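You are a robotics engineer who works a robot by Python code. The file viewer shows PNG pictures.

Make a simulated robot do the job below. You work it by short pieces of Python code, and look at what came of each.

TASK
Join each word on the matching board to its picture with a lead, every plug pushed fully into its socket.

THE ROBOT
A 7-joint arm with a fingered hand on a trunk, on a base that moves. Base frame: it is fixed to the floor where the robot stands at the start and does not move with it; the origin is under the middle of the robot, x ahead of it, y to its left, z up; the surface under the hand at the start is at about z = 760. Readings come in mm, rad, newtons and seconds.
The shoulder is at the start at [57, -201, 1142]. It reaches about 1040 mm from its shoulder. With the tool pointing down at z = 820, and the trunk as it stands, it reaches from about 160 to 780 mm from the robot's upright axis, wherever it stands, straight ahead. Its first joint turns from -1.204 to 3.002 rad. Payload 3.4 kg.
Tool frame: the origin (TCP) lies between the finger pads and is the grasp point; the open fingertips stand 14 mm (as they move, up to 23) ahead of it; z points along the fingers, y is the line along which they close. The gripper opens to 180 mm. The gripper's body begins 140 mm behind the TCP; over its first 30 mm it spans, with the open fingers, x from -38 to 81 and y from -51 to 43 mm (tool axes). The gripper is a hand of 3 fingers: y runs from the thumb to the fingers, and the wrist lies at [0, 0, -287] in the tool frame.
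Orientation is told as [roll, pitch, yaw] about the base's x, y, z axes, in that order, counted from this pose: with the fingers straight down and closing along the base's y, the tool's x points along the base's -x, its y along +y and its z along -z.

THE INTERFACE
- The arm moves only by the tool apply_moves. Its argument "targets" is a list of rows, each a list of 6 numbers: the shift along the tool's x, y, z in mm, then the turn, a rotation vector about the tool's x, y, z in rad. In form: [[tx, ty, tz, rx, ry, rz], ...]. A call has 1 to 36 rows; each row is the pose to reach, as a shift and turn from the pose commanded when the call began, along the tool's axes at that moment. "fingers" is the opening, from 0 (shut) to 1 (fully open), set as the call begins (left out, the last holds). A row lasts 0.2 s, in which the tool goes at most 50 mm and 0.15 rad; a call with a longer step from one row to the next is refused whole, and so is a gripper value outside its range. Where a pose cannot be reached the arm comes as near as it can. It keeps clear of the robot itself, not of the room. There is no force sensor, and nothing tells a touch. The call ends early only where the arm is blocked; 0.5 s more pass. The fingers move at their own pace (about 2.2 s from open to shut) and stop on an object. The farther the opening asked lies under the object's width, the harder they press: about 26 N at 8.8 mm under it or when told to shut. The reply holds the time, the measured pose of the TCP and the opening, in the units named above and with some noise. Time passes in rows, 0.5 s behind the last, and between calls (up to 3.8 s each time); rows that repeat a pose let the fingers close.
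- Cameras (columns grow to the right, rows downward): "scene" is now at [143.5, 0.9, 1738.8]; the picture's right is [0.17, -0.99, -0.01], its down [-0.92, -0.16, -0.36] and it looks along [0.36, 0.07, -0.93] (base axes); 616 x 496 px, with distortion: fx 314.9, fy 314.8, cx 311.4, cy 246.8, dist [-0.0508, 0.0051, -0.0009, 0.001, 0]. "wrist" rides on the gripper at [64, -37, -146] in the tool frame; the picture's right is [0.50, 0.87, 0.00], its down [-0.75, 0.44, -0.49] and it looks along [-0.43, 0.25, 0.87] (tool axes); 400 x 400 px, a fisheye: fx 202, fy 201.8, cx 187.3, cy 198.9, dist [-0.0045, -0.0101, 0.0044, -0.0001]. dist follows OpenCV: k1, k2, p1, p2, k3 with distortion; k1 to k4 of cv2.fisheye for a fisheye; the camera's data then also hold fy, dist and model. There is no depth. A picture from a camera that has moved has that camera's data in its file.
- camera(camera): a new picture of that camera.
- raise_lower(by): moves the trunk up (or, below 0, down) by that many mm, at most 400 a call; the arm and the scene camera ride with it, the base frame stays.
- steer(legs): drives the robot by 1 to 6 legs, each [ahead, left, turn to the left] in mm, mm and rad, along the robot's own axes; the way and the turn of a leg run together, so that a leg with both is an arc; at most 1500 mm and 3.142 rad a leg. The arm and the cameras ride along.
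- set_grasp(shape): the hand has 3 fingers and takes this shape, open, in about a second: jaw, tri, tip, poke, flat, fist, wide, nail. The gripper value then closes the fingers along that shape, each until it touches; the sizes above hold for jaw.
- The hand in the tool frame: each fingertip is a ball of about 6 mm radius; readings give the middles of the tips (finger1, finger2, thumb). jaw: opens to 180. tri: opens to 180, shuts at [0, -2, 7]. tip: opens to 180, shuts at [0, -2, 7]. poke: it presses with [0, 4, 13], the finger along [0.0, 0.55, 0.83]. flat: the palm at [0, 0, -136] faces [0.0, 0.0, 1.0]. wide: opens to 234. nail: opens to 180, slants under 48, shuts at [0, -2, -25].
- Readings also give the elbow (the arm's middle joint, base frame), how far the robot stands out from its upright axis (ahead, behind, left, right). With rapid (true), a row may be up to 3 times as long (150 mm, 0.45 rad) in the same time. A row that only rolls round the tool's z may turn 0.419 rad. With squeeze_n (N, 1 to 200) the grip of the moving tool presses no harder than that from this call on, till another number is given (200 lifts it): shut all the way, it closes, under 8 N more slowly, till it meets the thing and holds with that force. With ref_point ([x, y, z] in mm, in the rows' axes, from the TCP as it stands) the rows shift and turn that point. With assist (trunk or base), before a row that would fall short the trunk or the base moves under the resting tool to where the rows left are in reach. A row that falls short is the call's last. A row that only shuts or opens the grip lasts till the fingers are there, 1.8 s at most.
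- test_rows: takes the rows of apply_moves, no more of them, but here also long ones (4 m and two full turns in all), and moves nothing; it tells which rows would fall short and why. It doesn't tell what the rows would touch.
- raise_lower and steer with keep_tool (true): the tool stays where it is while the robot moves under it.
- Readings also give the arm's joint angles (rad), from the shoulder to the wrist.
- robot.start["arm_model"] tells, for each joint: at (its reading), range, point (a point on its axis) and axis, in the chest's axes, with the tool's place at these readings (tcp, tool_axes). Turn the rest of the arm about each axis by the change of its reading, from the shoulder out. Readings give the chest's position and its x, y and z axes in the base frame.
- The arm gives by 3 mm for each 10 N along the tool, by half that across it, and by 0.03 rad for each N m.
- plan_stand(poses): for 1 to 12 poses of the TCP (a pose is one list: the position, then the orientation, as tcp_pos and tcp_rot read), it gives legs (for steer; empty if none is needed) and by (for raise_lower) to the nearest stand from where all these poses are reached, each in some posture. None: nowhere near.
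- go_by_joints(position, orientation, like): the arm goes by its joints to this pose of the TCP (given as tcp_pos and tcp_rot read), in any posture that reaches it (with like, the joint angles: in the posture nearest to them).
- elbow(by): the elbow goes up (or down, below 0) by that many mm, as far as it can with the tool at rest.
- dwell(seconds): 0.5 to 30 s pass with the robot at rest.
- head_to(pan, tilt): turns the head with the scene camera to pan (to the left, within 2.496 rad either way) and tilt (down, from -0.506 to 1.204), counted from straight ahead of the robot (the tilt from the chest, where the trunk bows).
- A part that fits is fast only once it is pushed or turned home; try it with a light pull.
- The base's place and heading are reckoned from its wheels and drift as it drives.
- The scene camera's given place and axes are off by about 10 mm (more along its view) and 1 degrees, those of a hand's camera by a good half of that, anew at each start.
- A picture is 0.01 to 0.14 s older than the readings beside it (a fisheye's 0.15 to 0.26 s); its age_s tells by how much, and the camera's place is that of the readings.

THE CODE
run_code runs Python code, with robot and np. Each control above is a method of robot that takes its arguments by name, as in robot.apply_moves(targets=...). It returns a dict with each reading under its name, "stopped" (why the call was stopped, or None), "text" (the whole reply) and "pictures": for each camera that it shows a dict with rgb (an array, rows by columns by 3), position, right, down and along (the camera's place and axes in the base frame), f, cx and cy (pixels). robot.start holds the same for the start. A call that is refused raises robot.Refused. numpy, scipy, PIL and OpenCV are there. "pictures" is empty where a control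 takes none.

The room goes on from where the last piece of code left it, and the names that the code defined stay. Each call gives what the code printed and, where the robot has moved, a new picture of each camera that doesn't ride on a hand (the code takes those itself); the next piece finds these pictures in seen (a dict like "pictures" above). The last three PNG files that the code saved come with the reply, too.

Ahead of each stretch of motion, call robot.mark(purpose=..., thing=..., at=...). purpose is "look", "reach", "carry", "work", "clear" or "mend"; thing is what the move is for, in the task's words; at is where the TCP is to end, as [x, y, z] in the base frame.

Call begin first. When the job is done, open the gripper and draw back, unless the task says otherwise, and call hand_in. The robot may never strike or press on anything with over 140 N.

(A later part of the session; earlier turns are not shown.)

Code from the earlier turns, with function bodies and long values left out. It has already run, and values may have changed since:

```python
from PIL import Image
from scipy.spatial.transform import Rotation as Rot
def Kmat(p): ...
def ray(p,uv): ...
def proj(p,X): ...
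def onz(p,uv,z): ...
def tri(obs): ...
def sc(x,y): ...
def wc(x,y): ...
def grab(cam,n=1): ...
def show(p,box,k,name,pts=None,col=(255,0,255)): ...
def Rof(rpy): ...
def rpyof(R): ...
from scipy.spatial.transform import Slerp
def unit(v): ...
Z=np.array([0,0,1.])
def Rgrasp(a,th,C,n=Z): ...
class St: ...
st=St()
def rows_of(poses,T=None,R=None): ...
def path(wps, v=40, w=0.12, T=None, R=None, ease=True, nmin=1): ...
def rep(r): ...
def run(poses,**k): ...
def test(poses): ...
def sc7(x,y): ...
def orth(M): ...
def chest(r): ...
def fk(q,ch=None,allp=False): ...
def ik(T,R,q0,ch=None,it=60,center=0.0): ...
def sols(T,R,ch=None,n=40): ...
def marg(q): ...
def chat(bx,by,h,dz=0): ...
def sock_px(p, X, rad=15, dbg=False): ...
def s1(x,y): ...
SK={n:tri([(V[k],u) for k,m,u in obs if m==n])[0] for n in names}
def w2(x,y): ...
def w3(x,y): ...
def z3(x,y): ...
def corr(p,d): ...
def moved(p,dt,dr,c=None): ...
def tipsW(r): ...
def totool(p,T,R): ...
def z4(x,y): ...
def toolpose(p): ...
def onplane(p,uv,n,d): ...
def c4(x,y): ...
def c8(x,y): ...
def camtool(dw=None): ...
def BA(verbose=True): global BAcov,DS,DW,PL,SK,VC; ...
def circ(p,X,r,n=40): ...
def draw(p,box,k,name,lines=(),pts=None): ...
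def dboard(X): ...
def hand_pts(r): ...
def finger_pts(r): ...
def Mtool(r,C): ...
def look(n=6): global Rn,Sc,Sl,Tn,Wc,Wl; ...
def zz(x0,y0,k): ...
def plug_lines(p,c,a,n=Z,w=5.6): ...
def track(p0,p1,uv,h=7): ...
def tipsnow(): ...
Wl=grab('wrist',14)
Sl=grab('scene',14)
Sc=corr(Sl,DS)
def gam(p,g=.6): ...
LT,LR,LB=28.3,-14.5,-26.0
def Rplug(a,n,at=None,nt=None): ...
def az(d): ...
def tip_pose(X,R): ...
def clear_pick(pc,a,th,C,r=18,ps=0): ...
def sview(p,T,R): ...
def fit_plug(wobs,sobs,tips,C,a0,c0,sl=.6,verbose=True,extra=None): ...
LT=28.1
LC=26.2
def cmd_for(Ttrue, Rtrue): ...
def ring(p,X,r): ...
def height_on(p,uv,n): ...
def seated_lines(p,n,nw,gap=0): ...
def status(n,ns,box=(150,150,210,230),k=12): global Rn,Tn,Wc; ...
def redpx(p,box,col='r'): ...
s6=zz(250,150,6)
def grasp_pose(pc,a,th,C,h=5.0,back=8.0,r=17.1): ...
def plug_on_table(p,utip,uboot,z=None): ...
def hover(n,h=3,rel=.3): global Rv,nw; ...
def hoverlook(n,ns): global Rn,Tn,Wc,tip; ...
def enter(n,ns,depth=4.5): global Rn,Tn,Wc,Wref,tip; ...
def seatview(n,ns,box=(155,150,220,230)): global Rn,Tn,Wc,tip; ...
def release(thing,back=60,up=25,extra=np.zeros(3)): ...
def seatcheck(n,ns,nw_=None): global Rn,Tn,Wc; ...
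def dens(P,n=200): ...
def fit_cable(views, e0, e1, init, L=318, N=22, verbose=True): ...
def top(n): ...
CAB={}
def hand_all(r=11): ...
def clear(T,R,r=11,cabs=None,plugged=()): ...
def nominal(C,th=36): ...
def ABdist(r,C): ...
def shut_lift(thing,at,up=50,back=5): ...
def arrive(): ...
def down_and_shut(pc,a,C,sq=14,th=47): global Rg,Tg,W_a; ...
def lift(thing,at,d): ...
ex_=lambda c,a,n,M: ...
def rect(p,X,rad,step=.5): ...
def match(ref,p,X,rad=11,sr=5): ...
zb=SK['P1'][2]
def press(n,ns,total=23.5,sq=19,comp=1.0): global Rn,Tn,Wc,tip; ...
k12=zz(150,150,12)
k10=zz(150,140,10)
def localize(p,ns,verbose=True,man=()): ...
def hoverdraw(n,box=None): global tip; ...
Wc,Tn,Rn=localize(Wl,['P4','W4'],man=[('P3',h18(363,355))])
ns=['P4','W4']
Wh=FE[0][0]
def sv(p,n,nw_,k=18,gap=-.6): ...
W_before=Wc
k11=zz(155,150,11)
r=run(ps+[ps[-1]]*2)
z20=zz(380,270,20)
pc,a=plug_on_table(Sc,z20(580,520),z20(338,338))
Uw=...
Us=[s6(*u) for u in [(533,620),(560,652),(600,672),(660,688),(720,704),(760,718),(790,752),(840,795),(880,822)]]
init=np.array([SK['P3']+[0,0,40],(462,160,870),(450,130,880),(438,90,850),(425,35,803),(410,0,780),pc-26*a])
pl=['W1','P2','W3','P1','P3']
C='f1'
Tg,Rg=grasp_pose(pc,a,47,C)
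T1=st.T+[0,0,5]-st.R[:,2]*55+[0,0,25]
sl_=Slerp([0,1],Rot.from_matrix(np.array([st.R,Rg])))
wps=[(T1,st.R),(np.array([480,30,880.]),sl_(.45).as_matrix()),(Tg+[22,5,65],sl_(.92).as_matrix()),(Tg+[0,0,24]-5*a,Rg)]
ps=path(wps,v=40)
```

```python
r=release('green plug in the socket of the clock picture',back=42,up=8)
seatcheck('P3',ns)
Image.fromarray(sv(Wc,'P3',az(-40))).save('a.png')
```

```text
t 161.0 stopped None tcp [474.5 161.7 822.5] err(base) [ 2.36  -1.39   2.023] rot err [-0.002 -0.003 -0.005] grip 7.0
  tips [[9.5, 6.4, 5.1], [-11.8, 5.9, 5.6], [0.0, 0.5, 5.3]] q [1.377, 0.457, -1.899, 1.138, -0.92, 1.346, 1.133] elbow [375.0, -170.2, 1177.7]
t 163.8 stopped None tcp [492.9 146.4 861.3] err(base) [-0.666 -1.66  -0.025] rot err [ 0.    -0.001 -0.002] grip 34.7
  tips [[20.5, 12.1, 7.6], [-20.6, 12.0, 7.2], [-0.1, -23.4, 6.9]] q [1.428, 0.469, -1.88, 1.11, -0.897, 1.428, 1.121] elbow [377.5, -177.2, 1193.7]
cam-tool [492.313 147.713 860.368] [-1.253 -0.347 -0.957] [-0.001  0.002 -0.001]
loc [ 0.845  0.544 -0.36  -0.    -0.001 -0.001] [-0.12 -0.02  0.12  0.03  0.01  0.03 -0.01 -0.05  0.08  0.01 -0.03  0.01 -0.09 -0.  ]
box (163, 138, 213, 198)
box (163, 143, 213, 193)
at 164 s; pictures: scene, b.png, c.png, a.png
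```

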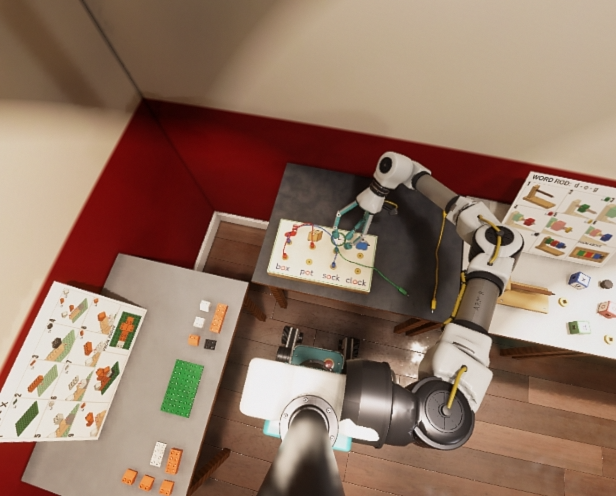

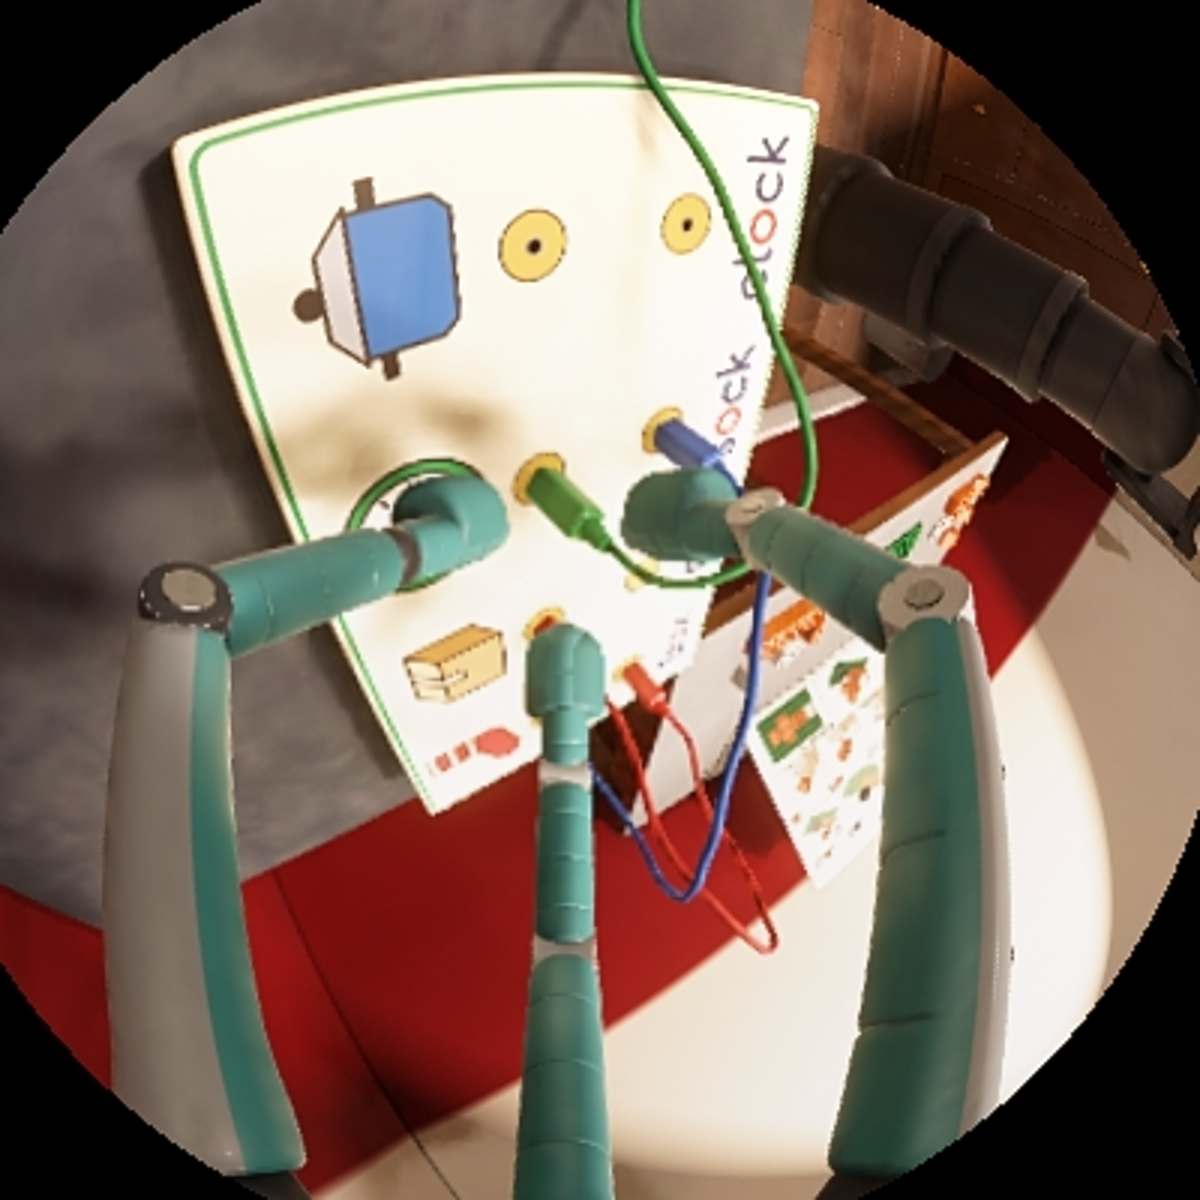

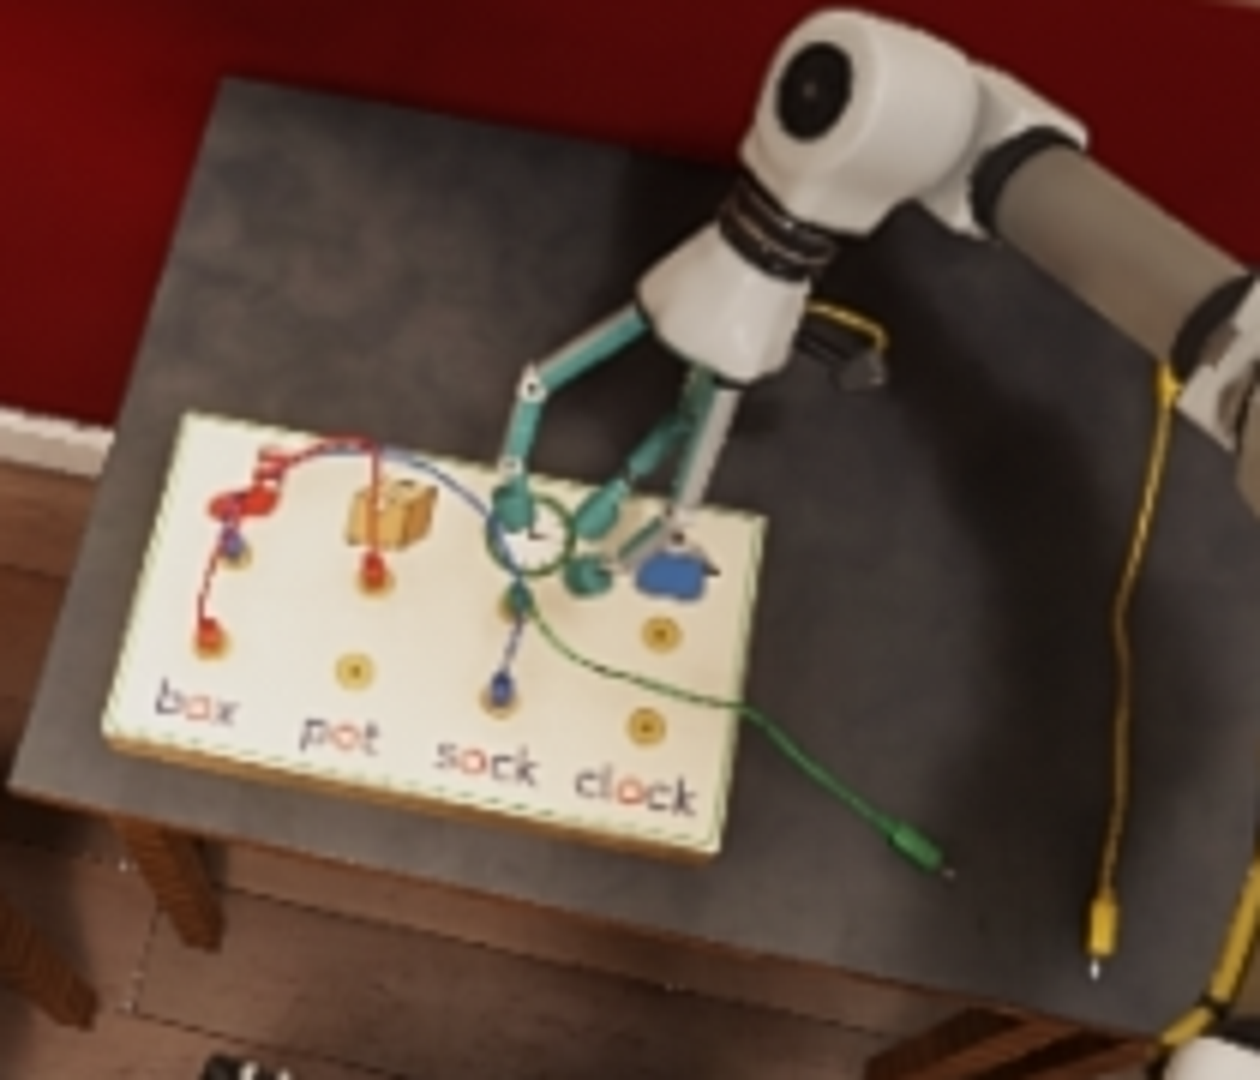

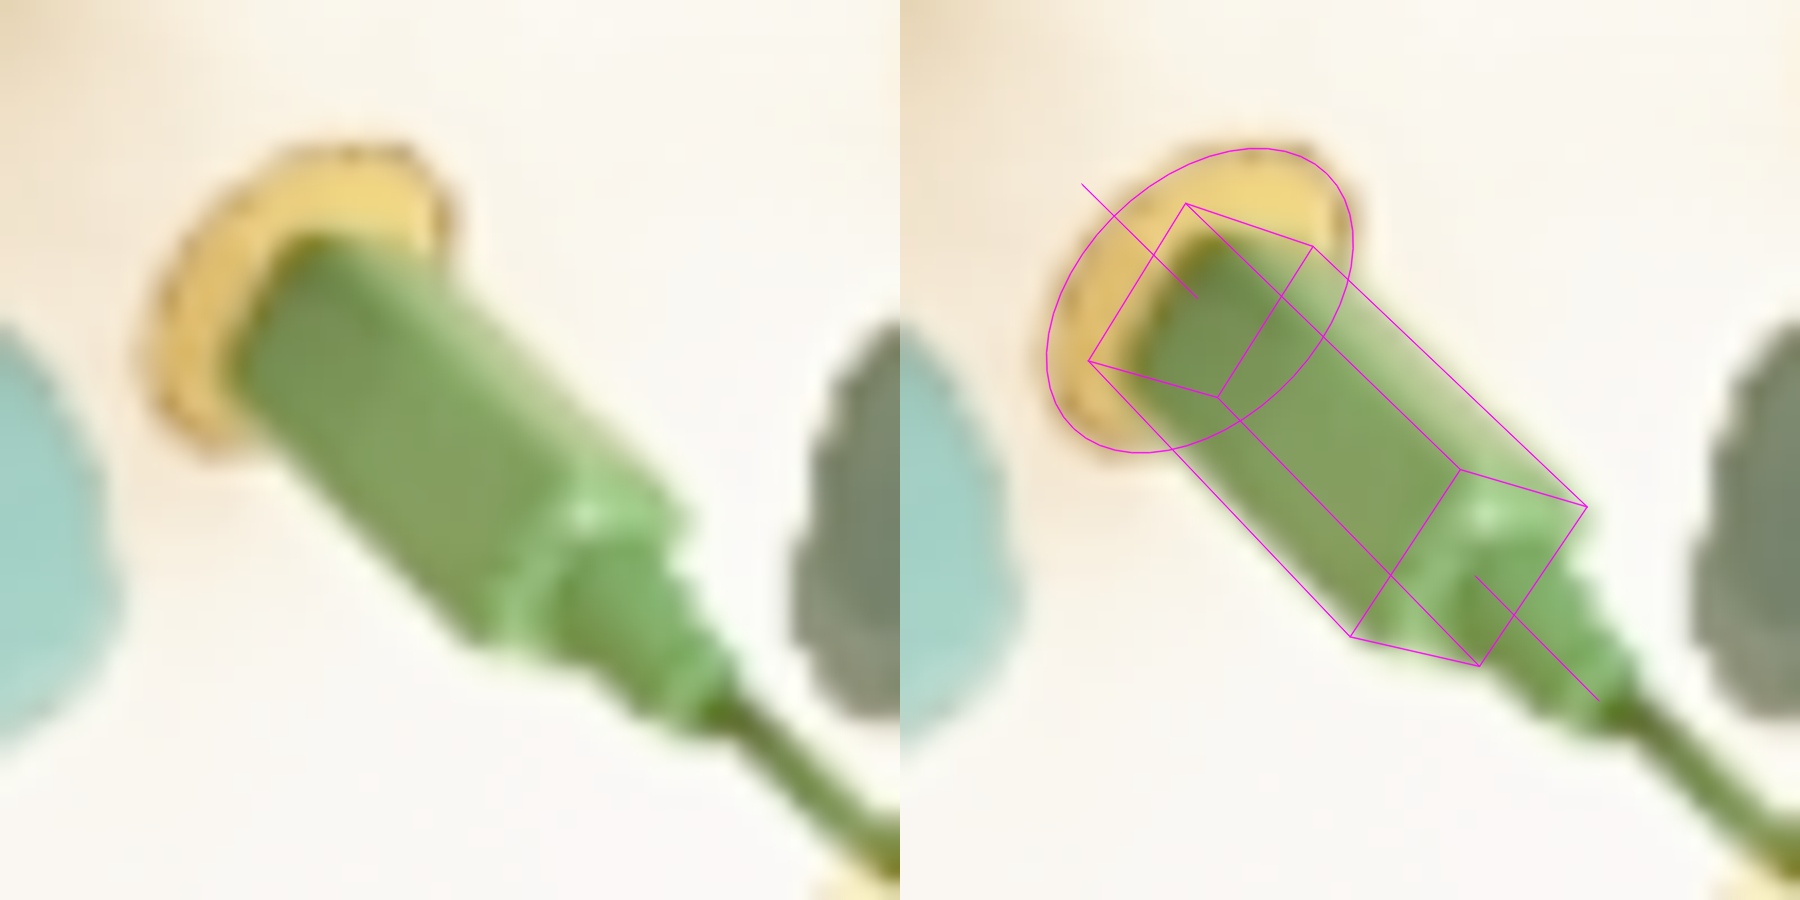

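```python
VIEWS=[('P3 after',Wc),('hover P3',Wh)]
FE=[]
C='f1';Tg,Rg=grasp_pose(pc,a,47,C)
sl_=Slerp([0,1],Rot.from_matrix(np.array([st.R,Rg])))
wps=[(np.array([497,110,875.]),sl_(.08).as_matrix()),(np.array([470,20,875.]),sl_(.5).as_matrix()),(Tg+[24,8,62],sl_(.95).as_matrix()),(Tg+[0,0,24]-5*a,Rg)]
ps=path(wps,v=40)
print([min(clear(T,R,20,plugged=pl).values()) for T,R in ps])
t=test(ps)
if 'every row' in t['text']:
    robot.mark(purpose='reach',thing='green lead, second plug',at=Tg.tolist())
    r=run(ps+[ps[-1]]*4,fingers=22/180);look(8)
    draw(gam(Wl),(135,140,215,220),12,'a.png',plug_lines(Wc,pc,a));show(Wl,(0,0,400,400),3,'b.png')
```

```text
[34, 51, 64, 61, 56, 54, 57, 61, 54, 34, 22]
every row is in reach
fingertips at the last pose, as now bent (base frame): [[364.0, -90.0, 813.0], [359.0, -57.0, 789.0], [394.0, -77.0, 789.0]]
t 166.9 stopped None tcp [375.  -73.4 801.8] err(base) [-0.106 -3.414  0.031] rot err [ 0.004  0.002 -0.002] grip 21.0
  tips [[15.0, 9.5, 8.1], [-14.9, 9.0, 6.7], [0.0, -17.6, 6.8]] q [1.592, 0.417, -2.279, 1.567, -1.508, 1.609, 1.122] elbow [387.3, -162.6, 1244.9]
cam-tool [374.095 -72.622 801.801] [-1.011 -2.636  0.032] [ 0.002  0.002 -0.002]
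at 167 s; pictures: scene, a.png, b.png
```

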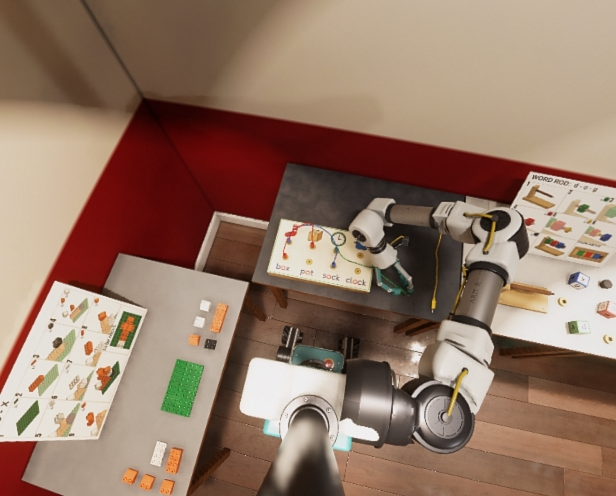

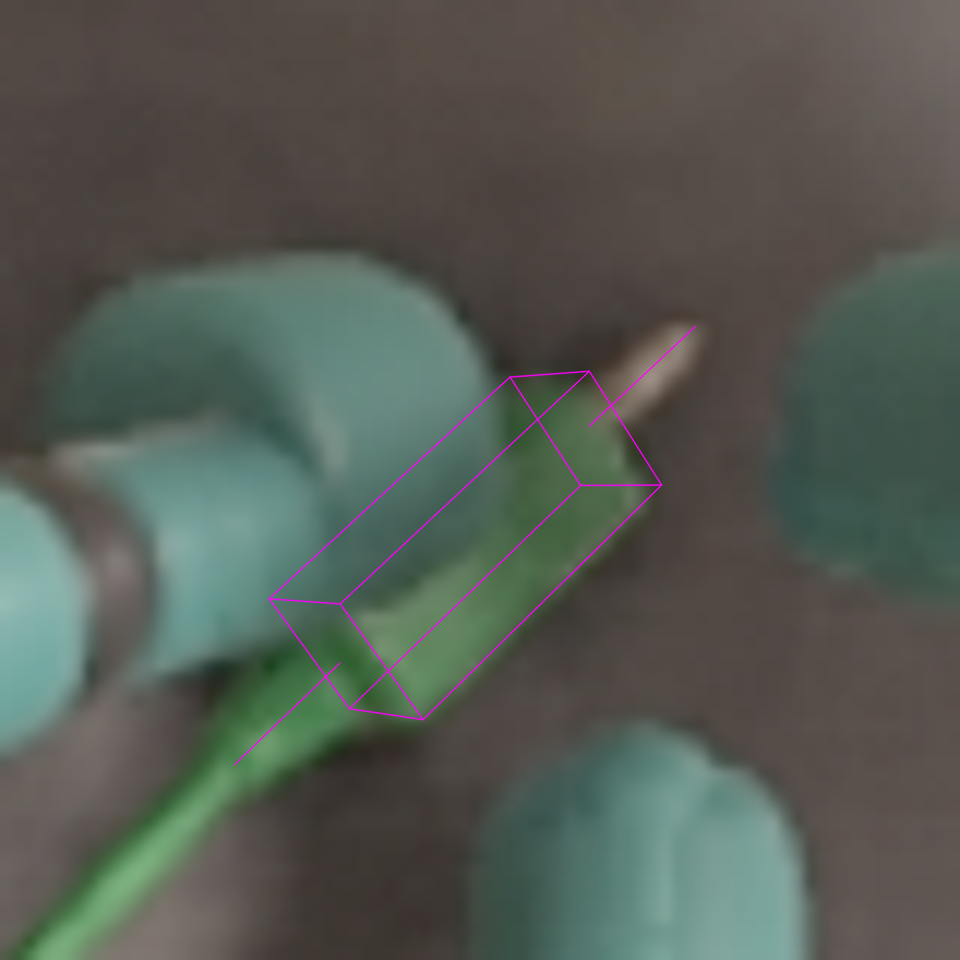

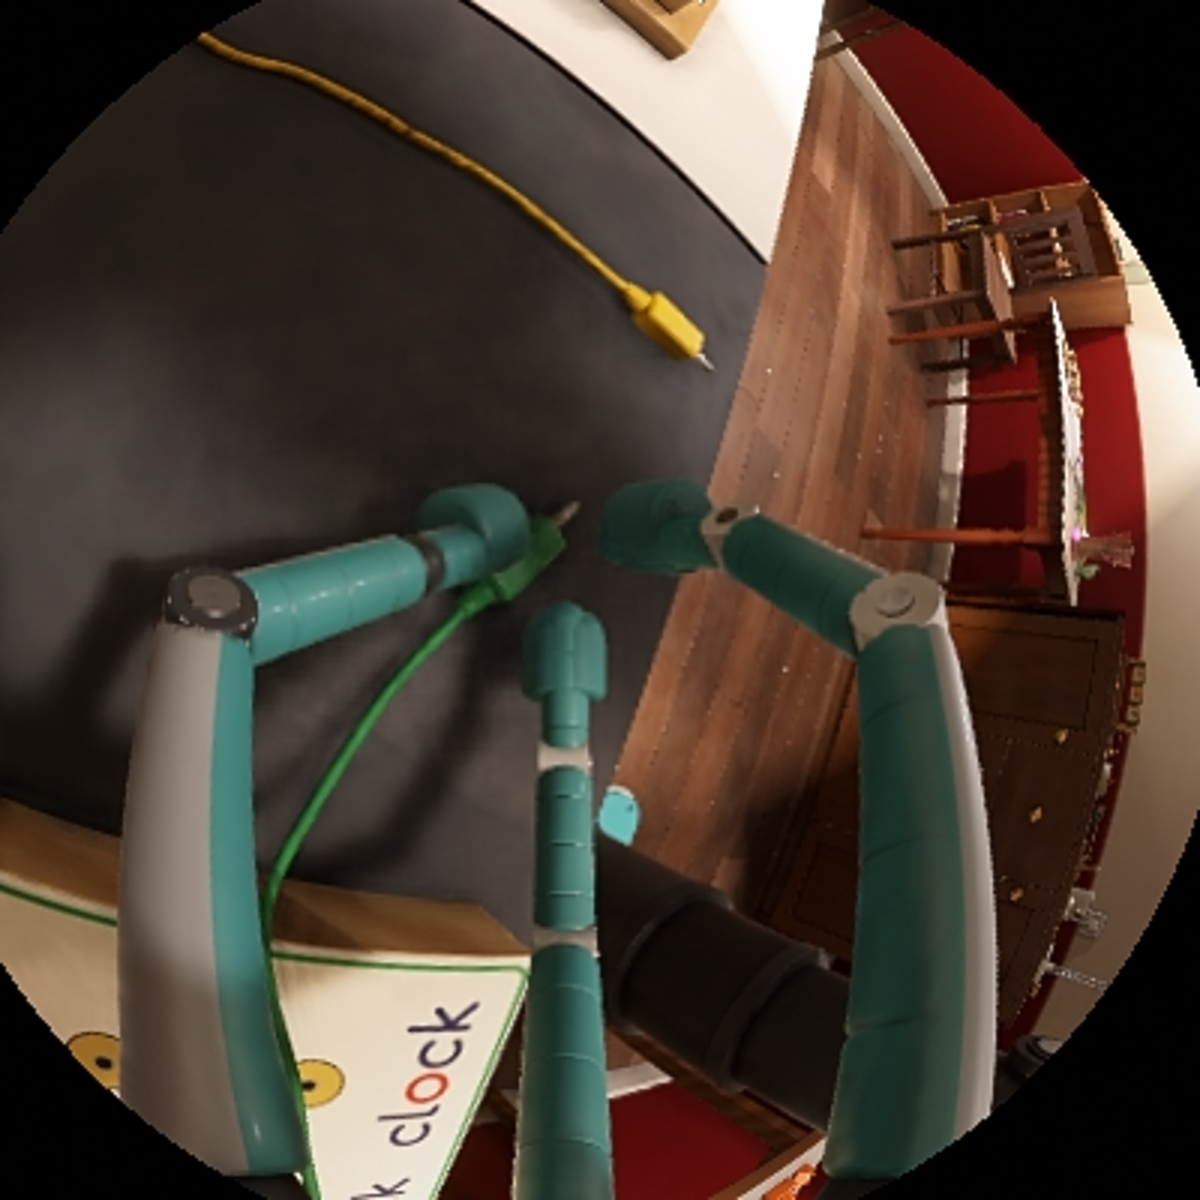

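```python
g12=zz(135,140,12)
pc,a=plug_on_table(Wc,g12(700,327),g12(228,778))
print(clear_pick(pc,a,47,C))
ycheck=plug_on_table(Wc,w3(714,369),w3(625,287))
r=down_and_shut(pc,a,C)
```

```text
plug [368.653 -80.422 767.672] az -119.6 len 55.5
17.7
plug [ 339.486 -189.317  767.672] az 177.1 len 54.3
t 168.6 stopped None tcp [372.5 -72.8 777.7] err(base) [-0.018  0.815 -0.069] rot err [ 0.001  0.001 -0.002] grip 21.0
  tips [[15.0, 9.5, 8.1], [-14.9, 9.0, 6.7], [0.0, -17.6, 6.8]] q [1.517, 0.428, -2.231, 1.536, -1.569, 1.625, 1.126] elbow [386.6, -167.0, 1215.8]
cam-tool [371.21  -73.343 778.256] [-1.308  0.272  0.487] [ 0.004  0.001 -0.004]
t 170.4 stopped None tcp [372.2 -74.9 778.5] err(base) [-0.318 -1.285  1.731] rot err [-0.001  0.004 -0.003] grip 10.8
  tips [[5.7, 4.3, 6.1], [-9.8, 7.2, 7.2], [0.1, -11.2, 5.9]] q [1.517, 0.428, -2.232, 1.529, -1.567, 1.628, 1.121] elbow [386.0, -165.6, 1217.0]
AB 20.93466025518446
cam-tool [370.656 -73.926 777.51 ] [-1.862 -0.312  0.741] [-0.001  0.004 -0.005]
[[365.248 -81.593  16.242]
 [360.297 -69.551   7.278]
 [379.08  -78.783   7.732]] [[  6.151   4.312   6.662]
 [ -9.347   7.225   7.811]
 [  0.03  -10.566   7.088]]
at 170 s; pictures: scene, a.png
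```

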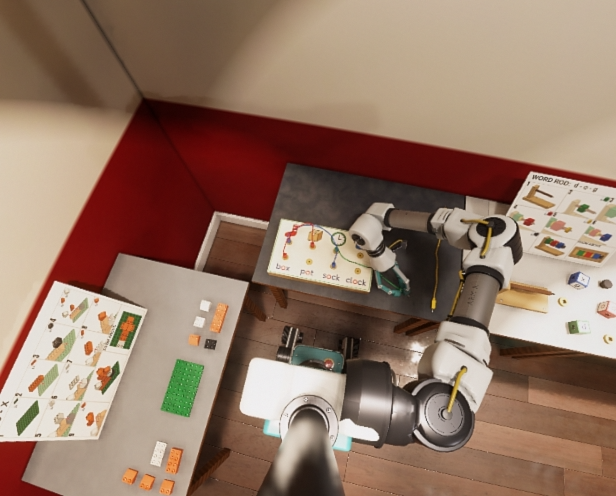

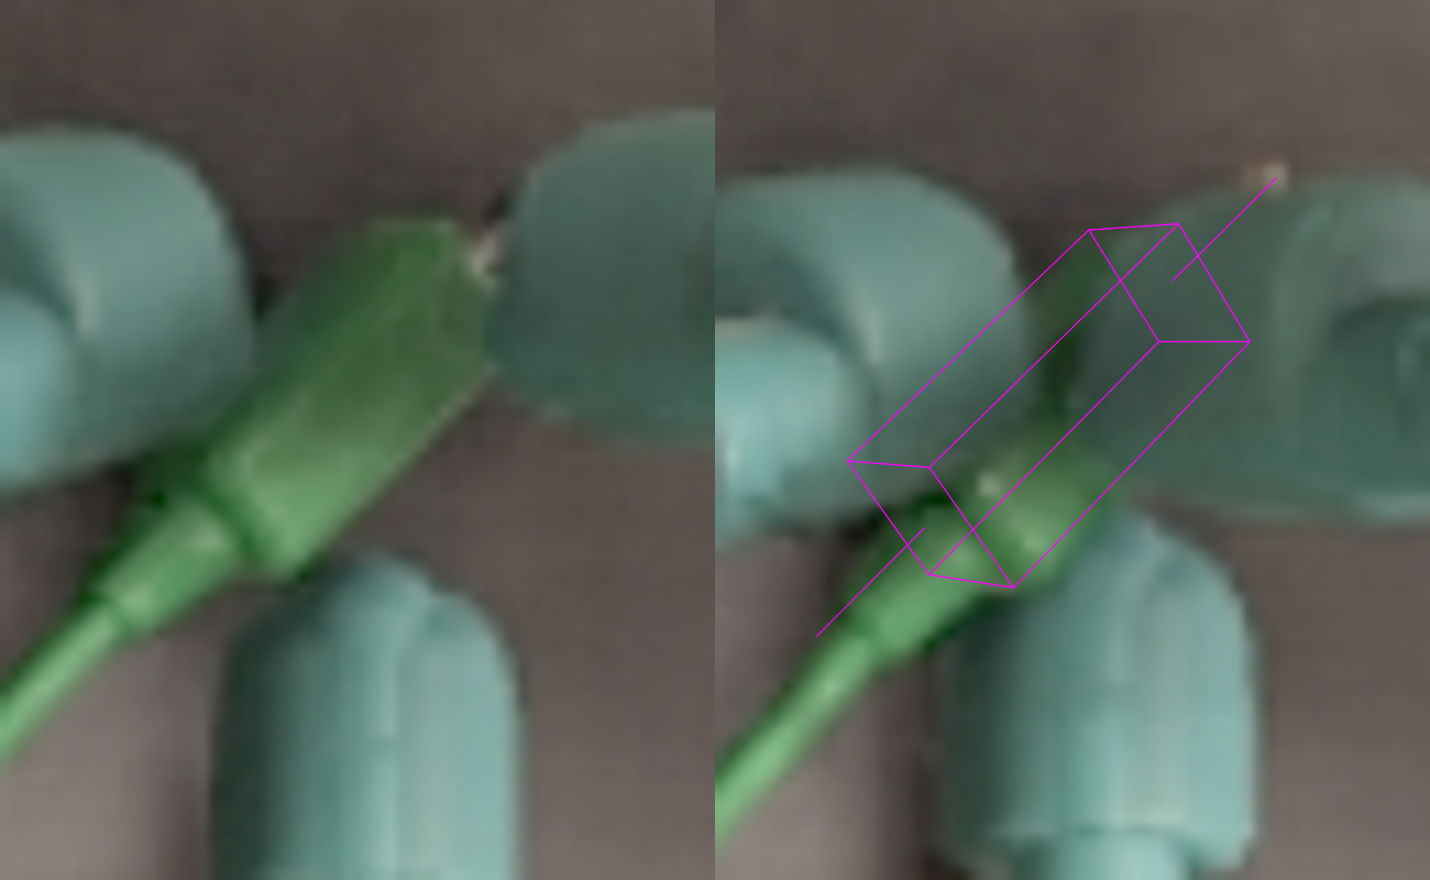

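```python
r=lift('green lead, second plug to the word clock', SK['W4']+[0,0,40], np.array([3,15,60.]))
pc_t,pa_t,pn_t=nominal(C,40)
Image.fromarray(np.hstack([show(gam(Wl),(150,150,225,230),12,None),draw(gam(Wl),(150,150,225,230),12,None,plug_lines(camtool(),pc_t,pa_t,pn_t))])).save('a.png')
```

```text
t 172.9 stopped None tcp [375.1 -57.6 837.9] err(base) [-0.418  1.015  1.131] rot err [ 0.003  0.002 -0.003] grip 10.1
  tips [[1.4, 1.8, 4.0], [-9.8, 7.2, 7.2], [0.2, -10.1, 6.3]] q [1.606, 0.44, -2.185, 1.613, -1.508, 1.705, 1.15] elbow [387.5, -167.8, 1250.1]
AB 20.002499843769527
cam-tool [374.905 -57.305 835.481] [-0.612  1.31  -1.288] [ 0.003 -0.    -0.003]
[[ 2.023  2.201  5.079]
 [-9.347  7.225  7.811]
 [ 0.499 -9.292  6.694]]
at 173 s; pictures: scene, a.png
```

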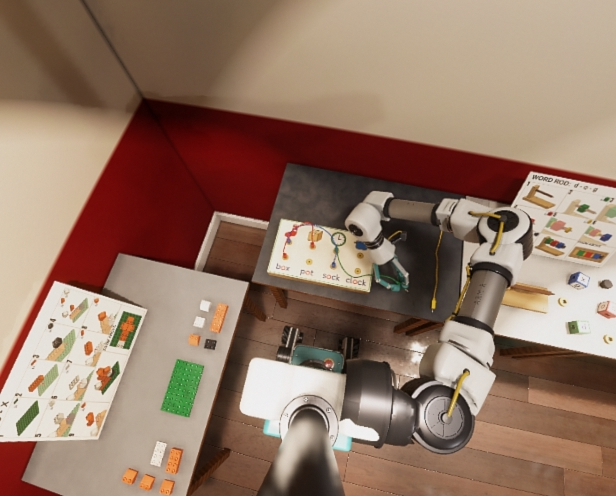

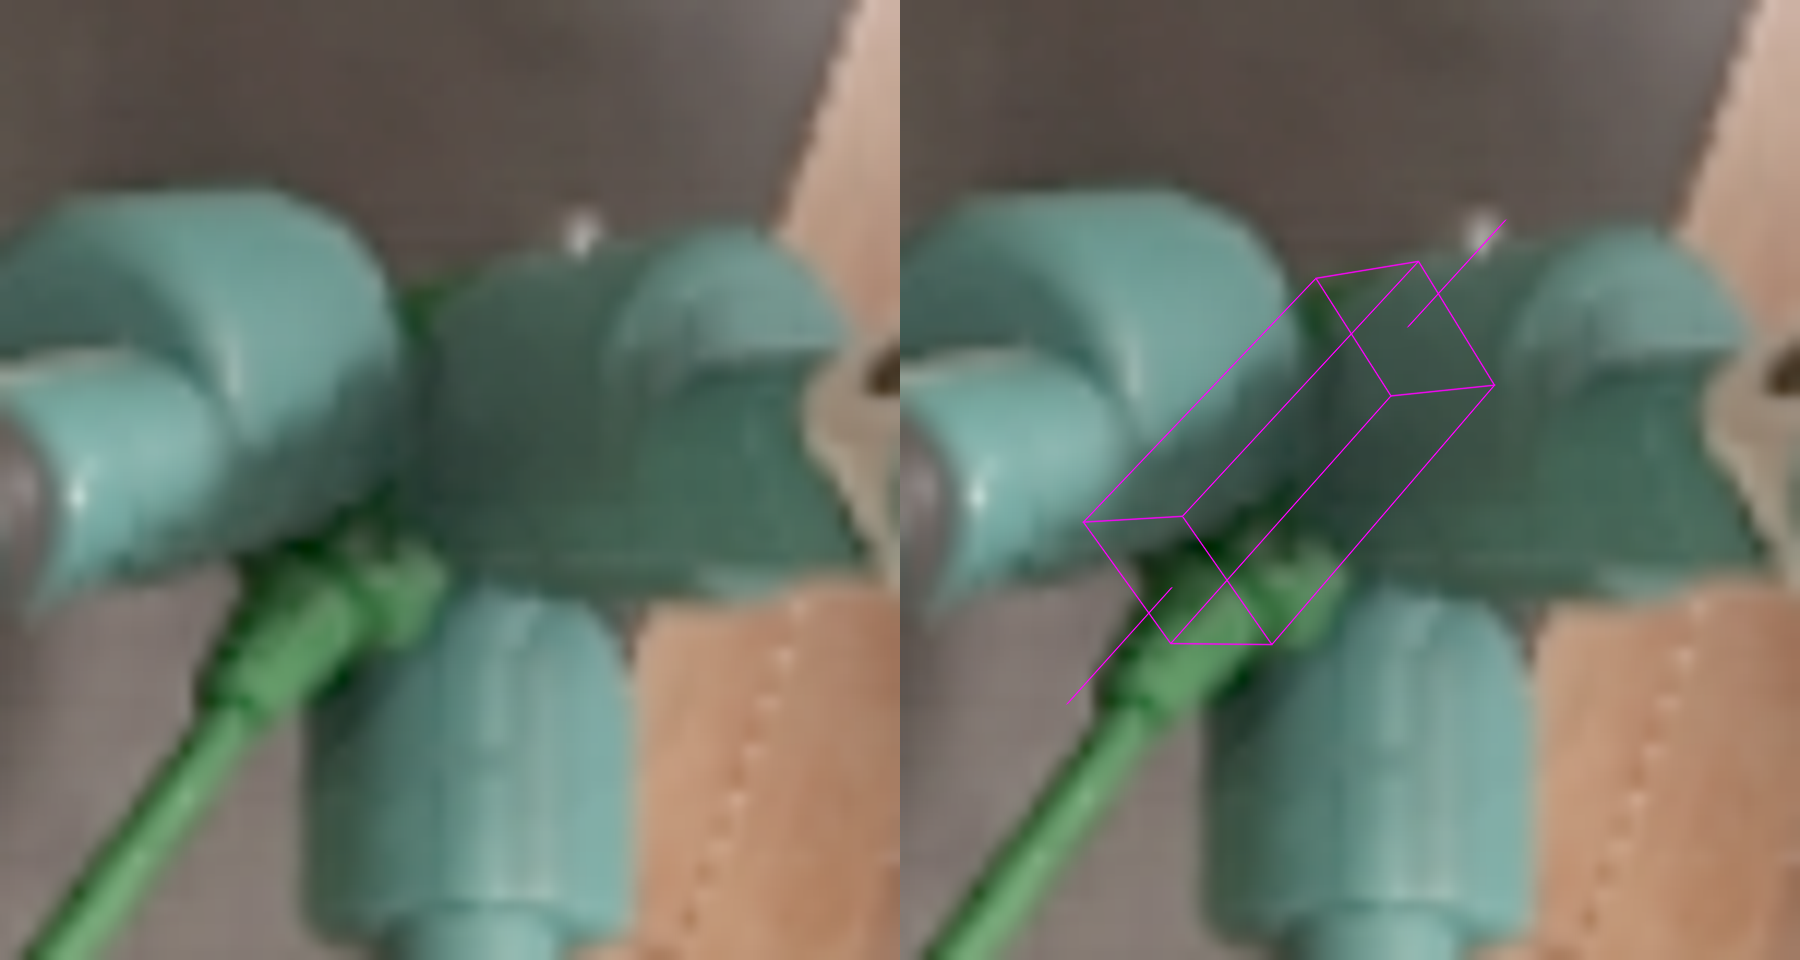

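```python
tp=(np.array(r['fingertips'])+tipsnow())/2
pc_t,pa_t,pn_t=fit_plug([(LC,k12(579,238),.4),(LB,k12(230,706),.5)],[],tp,C,pa_t,pc_t,extra=ex_)
print('tip now',st.T+st.R@(pc_t+LT*pa_t))
n='W4'
for A in (230,245,260):
    Rv=Rplug(-Z,az(A))
    sl_=Slerp([0,1],Rot.from_matrix(np.array([st.R,Rv])))
    wps=[tip_pose((378,-20,842),sl_(.45).as_matrix()),tip_pose((397,55,832),sl_(.93).as_matrix()),tip_pose(SK[n]+[0,0,18],Rv)]
    ps=path(wps,v=30,w=.1)
    q=np.array(r['joint angles']);ch=chest(r)
    for T,R in ps+[tip_pose(SK[n]+[0,0,-22],Rv)]: q,e=ik(T,R,q,ch)
    print(A,len(ps),q,marg(q),clear(*ps[-1],cabs={k:CAB[k] for k in 'rb'},plugged=pl))
    t=test(ps+[tip_pose(SK[n]+[0,0,-22],Rv)])
```

```text
c [-3.951 -1.241 15.703] a [0.47  0.256 0.845] theta 32.3 skew 1.5 tip [ 9.246  5.949 39.446] sd [0.551 0.427 1.057] res [ 0.   0.   0.   0.1  0.1 -0.1  0.3  0.2]
pinch along,up -7.7 4.2 C along,up -5.9 11.5 AB 19.6
tip now [357.812 -88.734 815.41 ]
230 15 [ 1.446  1.096 -1.992  2.209 -2.23   0.644  1.509] 0.30475163294661733 {'r': 168, 'b': 68, 'W1': 234, 'P2': 163, 'W3': 65, 'P1': 243, 'P3': 91}
every row is in reach
fingertips at the last pose, as now bent (base frame): [[397.0, 75.0, 811.0], [394.0, 88.0, 814.0], [409.0, 75.0, 814.0]]
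245 15 [ 1.439  1.118 -2.013  2.068 -1.798  0.545  0.833] 0.4451764981079256 {'r': 172, 'b': 72, 'W1': 238, 'P2': 167, 'W3': 69, 'P1': 247, 'P3': 88}
every row is in reach
fingertips at the last pose, as now bent (base frame): [[400.0, 74.0, 811.0], [394.0, 85.0, 814.0], [411.0, 77.0, 814.0]]
260 15 [ 1.386  1.102 -1.966  1.947 -1.444  0.618  0.25 ] 0.5660507028494459 {'r': 169, 'b': 76, 'W1': 242, 'P2': 164, 'W3': 73, 'P1': 248, 'P3': 84}
every row is in reach
fingertips at the last pose, as now bent (base frame): [[403.0, 73.0, 811.0], [394.0, 82.0, 814.0], [413.0, 79.0, 814.0]]
at 173 s; pictures: scene
```

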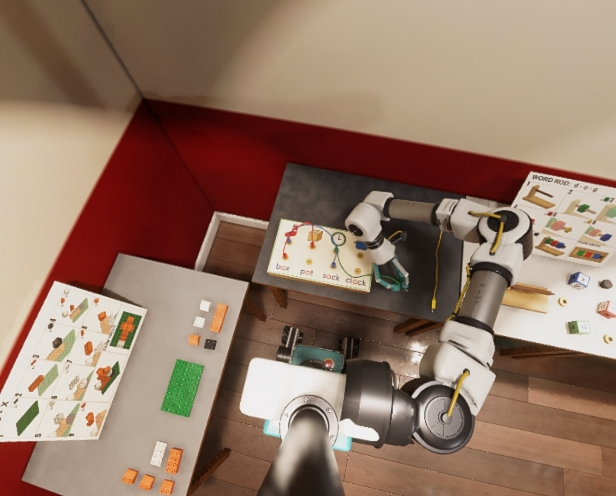

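```python
Rv=Rplug(-Z,az(242))
sl_=Slerp([0,1],Rot.from_matrix(np.array([st.R,Rv])))
wps=[tip_pose((378,-20,842),sl_(.45).as_matrix()),tip_pose((397,55,832),sl_(.93).as_matrix()),tip_pose(SK[n]+[0,0,18],Rv)]
ps=path(wps,v=30,w=.1)
r=run(ps+[ps[-1]]*4);print('AB',ABdist(r,C));arrive()
```

```text
t 176.7 stopped None tcp [398.7  73.3 856.6] err(base) [-1.724 -0.75  -0.276] rot err [ 0.002 -0.001 -0.003] grip 10.2
  tips [[1.8, 2.1, 6.1], [-9.8, 7.2, 7.2], [0.2, -10.1, 6.3]] q [1.543, 1.148, -1.997, 2.176, -1.843, 0.639, 1.005] elbow [210.3, -366.4, 1238.4]
AB 20.002499843769527
cam-tool [398.878  73.162 855.687] [-1.547 -0.887 -1.189] [-0.001  0.    -0.002]
at 177 s; pictures: scene, a.png, c.png, b.png
```

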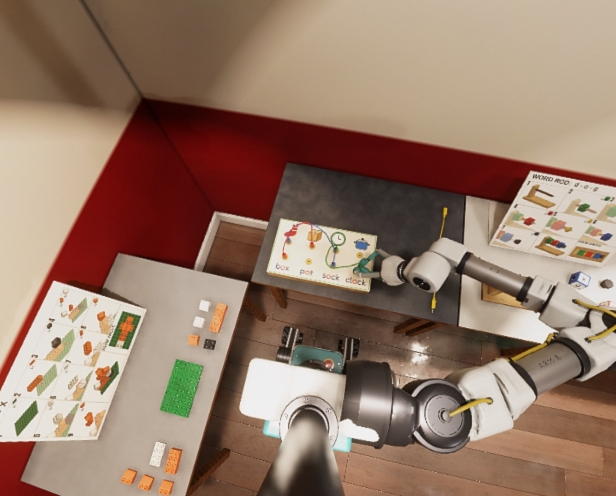

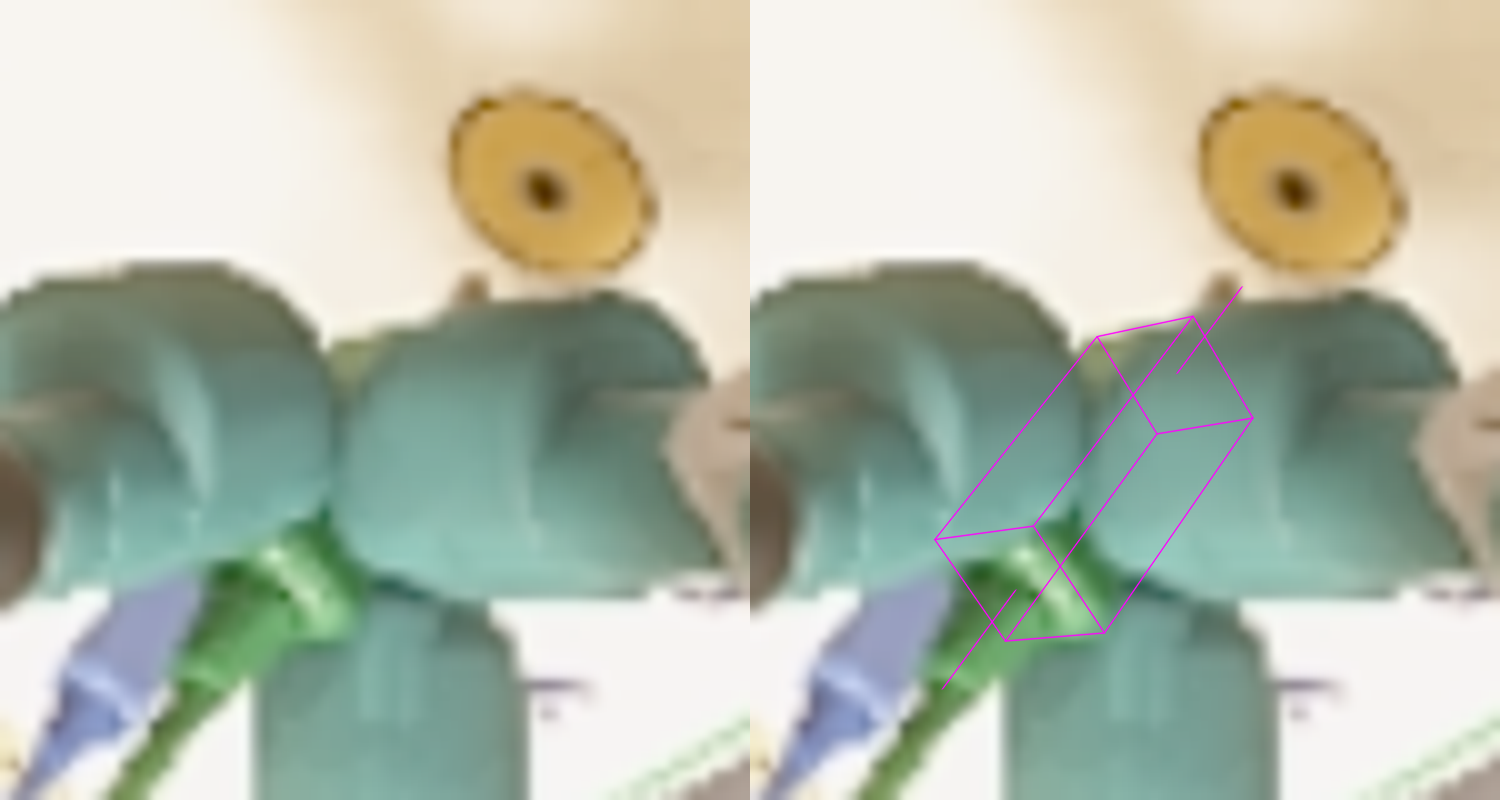

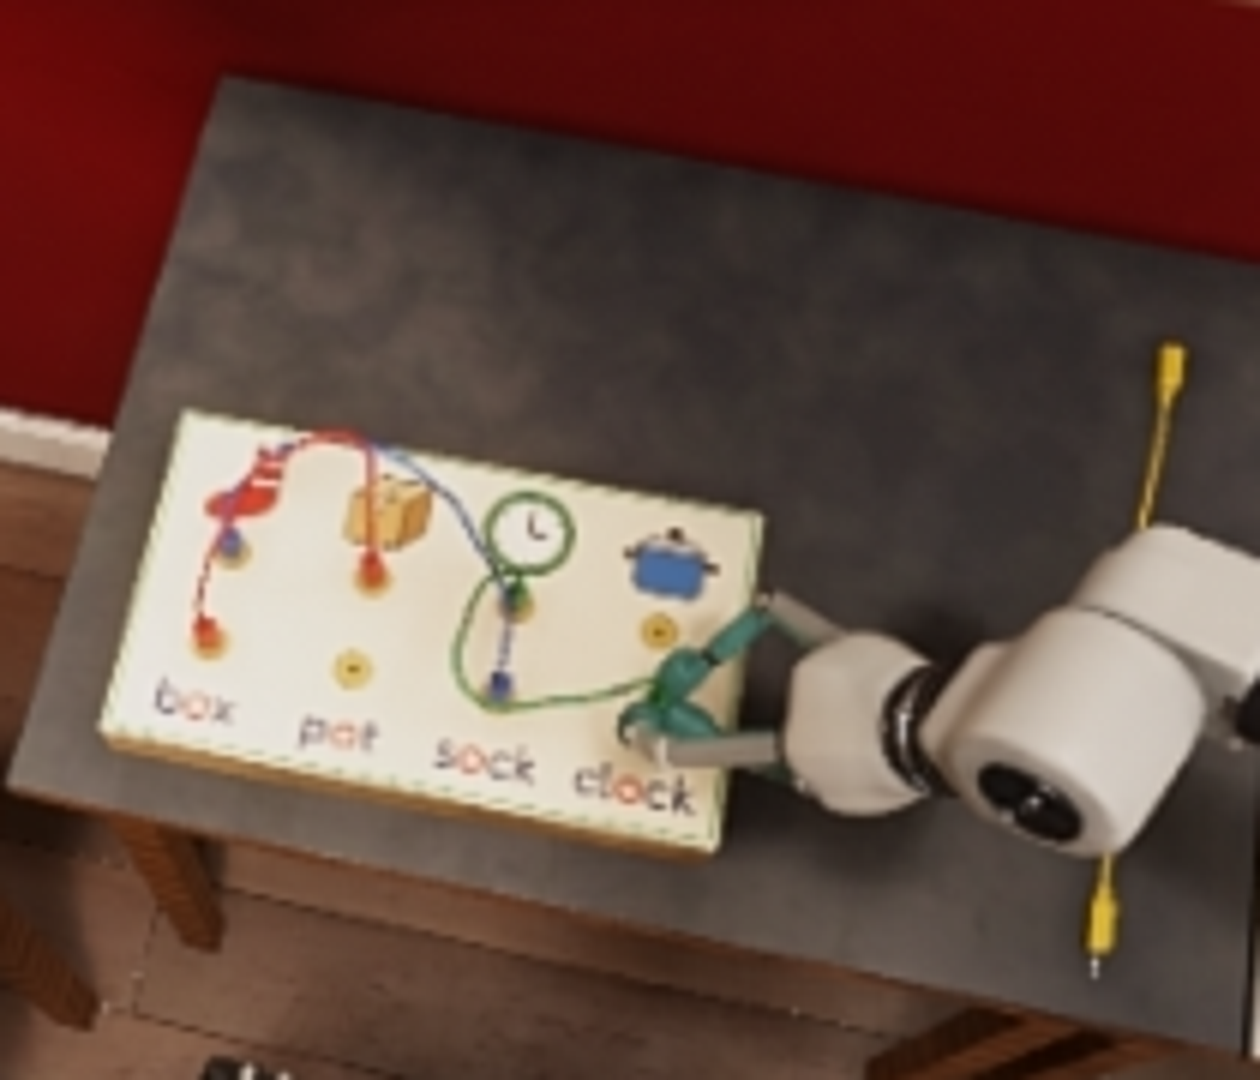

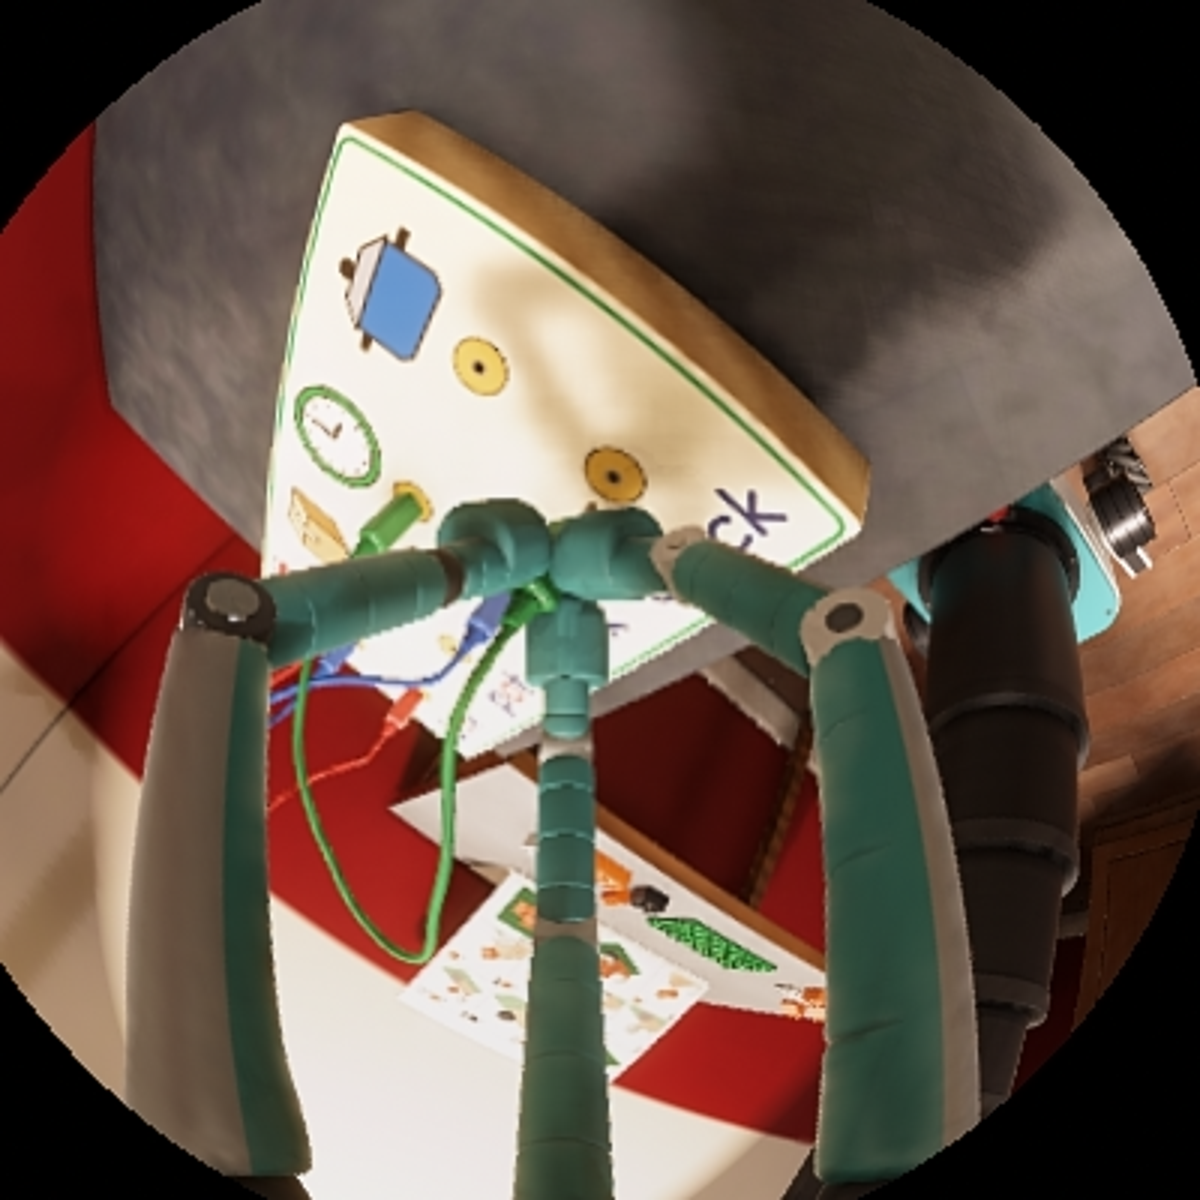

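```python
ns=['W4','P4']
FE=[(Wh,onz(Wh,w3(u,v),zb)) for u,v in [(228,302),(285,170),(325,365),(395,505),(780,118)]]
Wc,Tn,Rn=localize(Wl,ns);print(Tn-st.T)
tp=(np.array(r['fingertips'])+tipsnow())/2
pc_t,pa_t,pn_t=fit_plug([(LC,k10(469,294),.4),(LB,k10(206,681),.5)],[],tp,C,pa_t,pc_t,extra=ex_)
print('tip',Tn+Rn@(pc_t+LT*pa_t)-SK[n],'axis',Rn@pa_t)
box=(155,155,215,215)
Image.fromarray(np.hstack([show(gam(Wl),box,14,None),draw(gam(Wl),box,14,None,plug_lines(camtool(),pc_t,pa_t,pn_t)+[circ(camtool(),pc_t+LC*pa_t,1.9)])])).save('a.png')
Image.fromarray(sv(Wc,'P3',az(-40))).save('b.png');VIEWS.append(('arr W4',Wc))
```

```text
loc [ 0.099  0.572 -0.552  0.001  0.001  0.   ] [ 0.08  0.12 -0.2  -0.05  0.03 -0.01  0.13 -0.17  0.02  0.27 -0.08 -0.09]
[-1.447 -0.315 -1.741]
c [-3.729 -1.389 16.411] a [0.434 0.225 0.873] theta 29.2 skew 0.4 tip [ 8.453  4.936 40.931] sd [0.551 0.43  1.07 ] res [-0.   0.   0.   0.1  0.  -0.1  0.1  0.2]
pinch along,up -9.0 4.2 C along,up -5.7 10.9 AB 19.9
tip [-0.232  1.066 15.627] axis [ 0.031  0.044 -0.999]
box (103, 149, 153, 199)
at 177 s; pictures: scene, a.png, b.png
```

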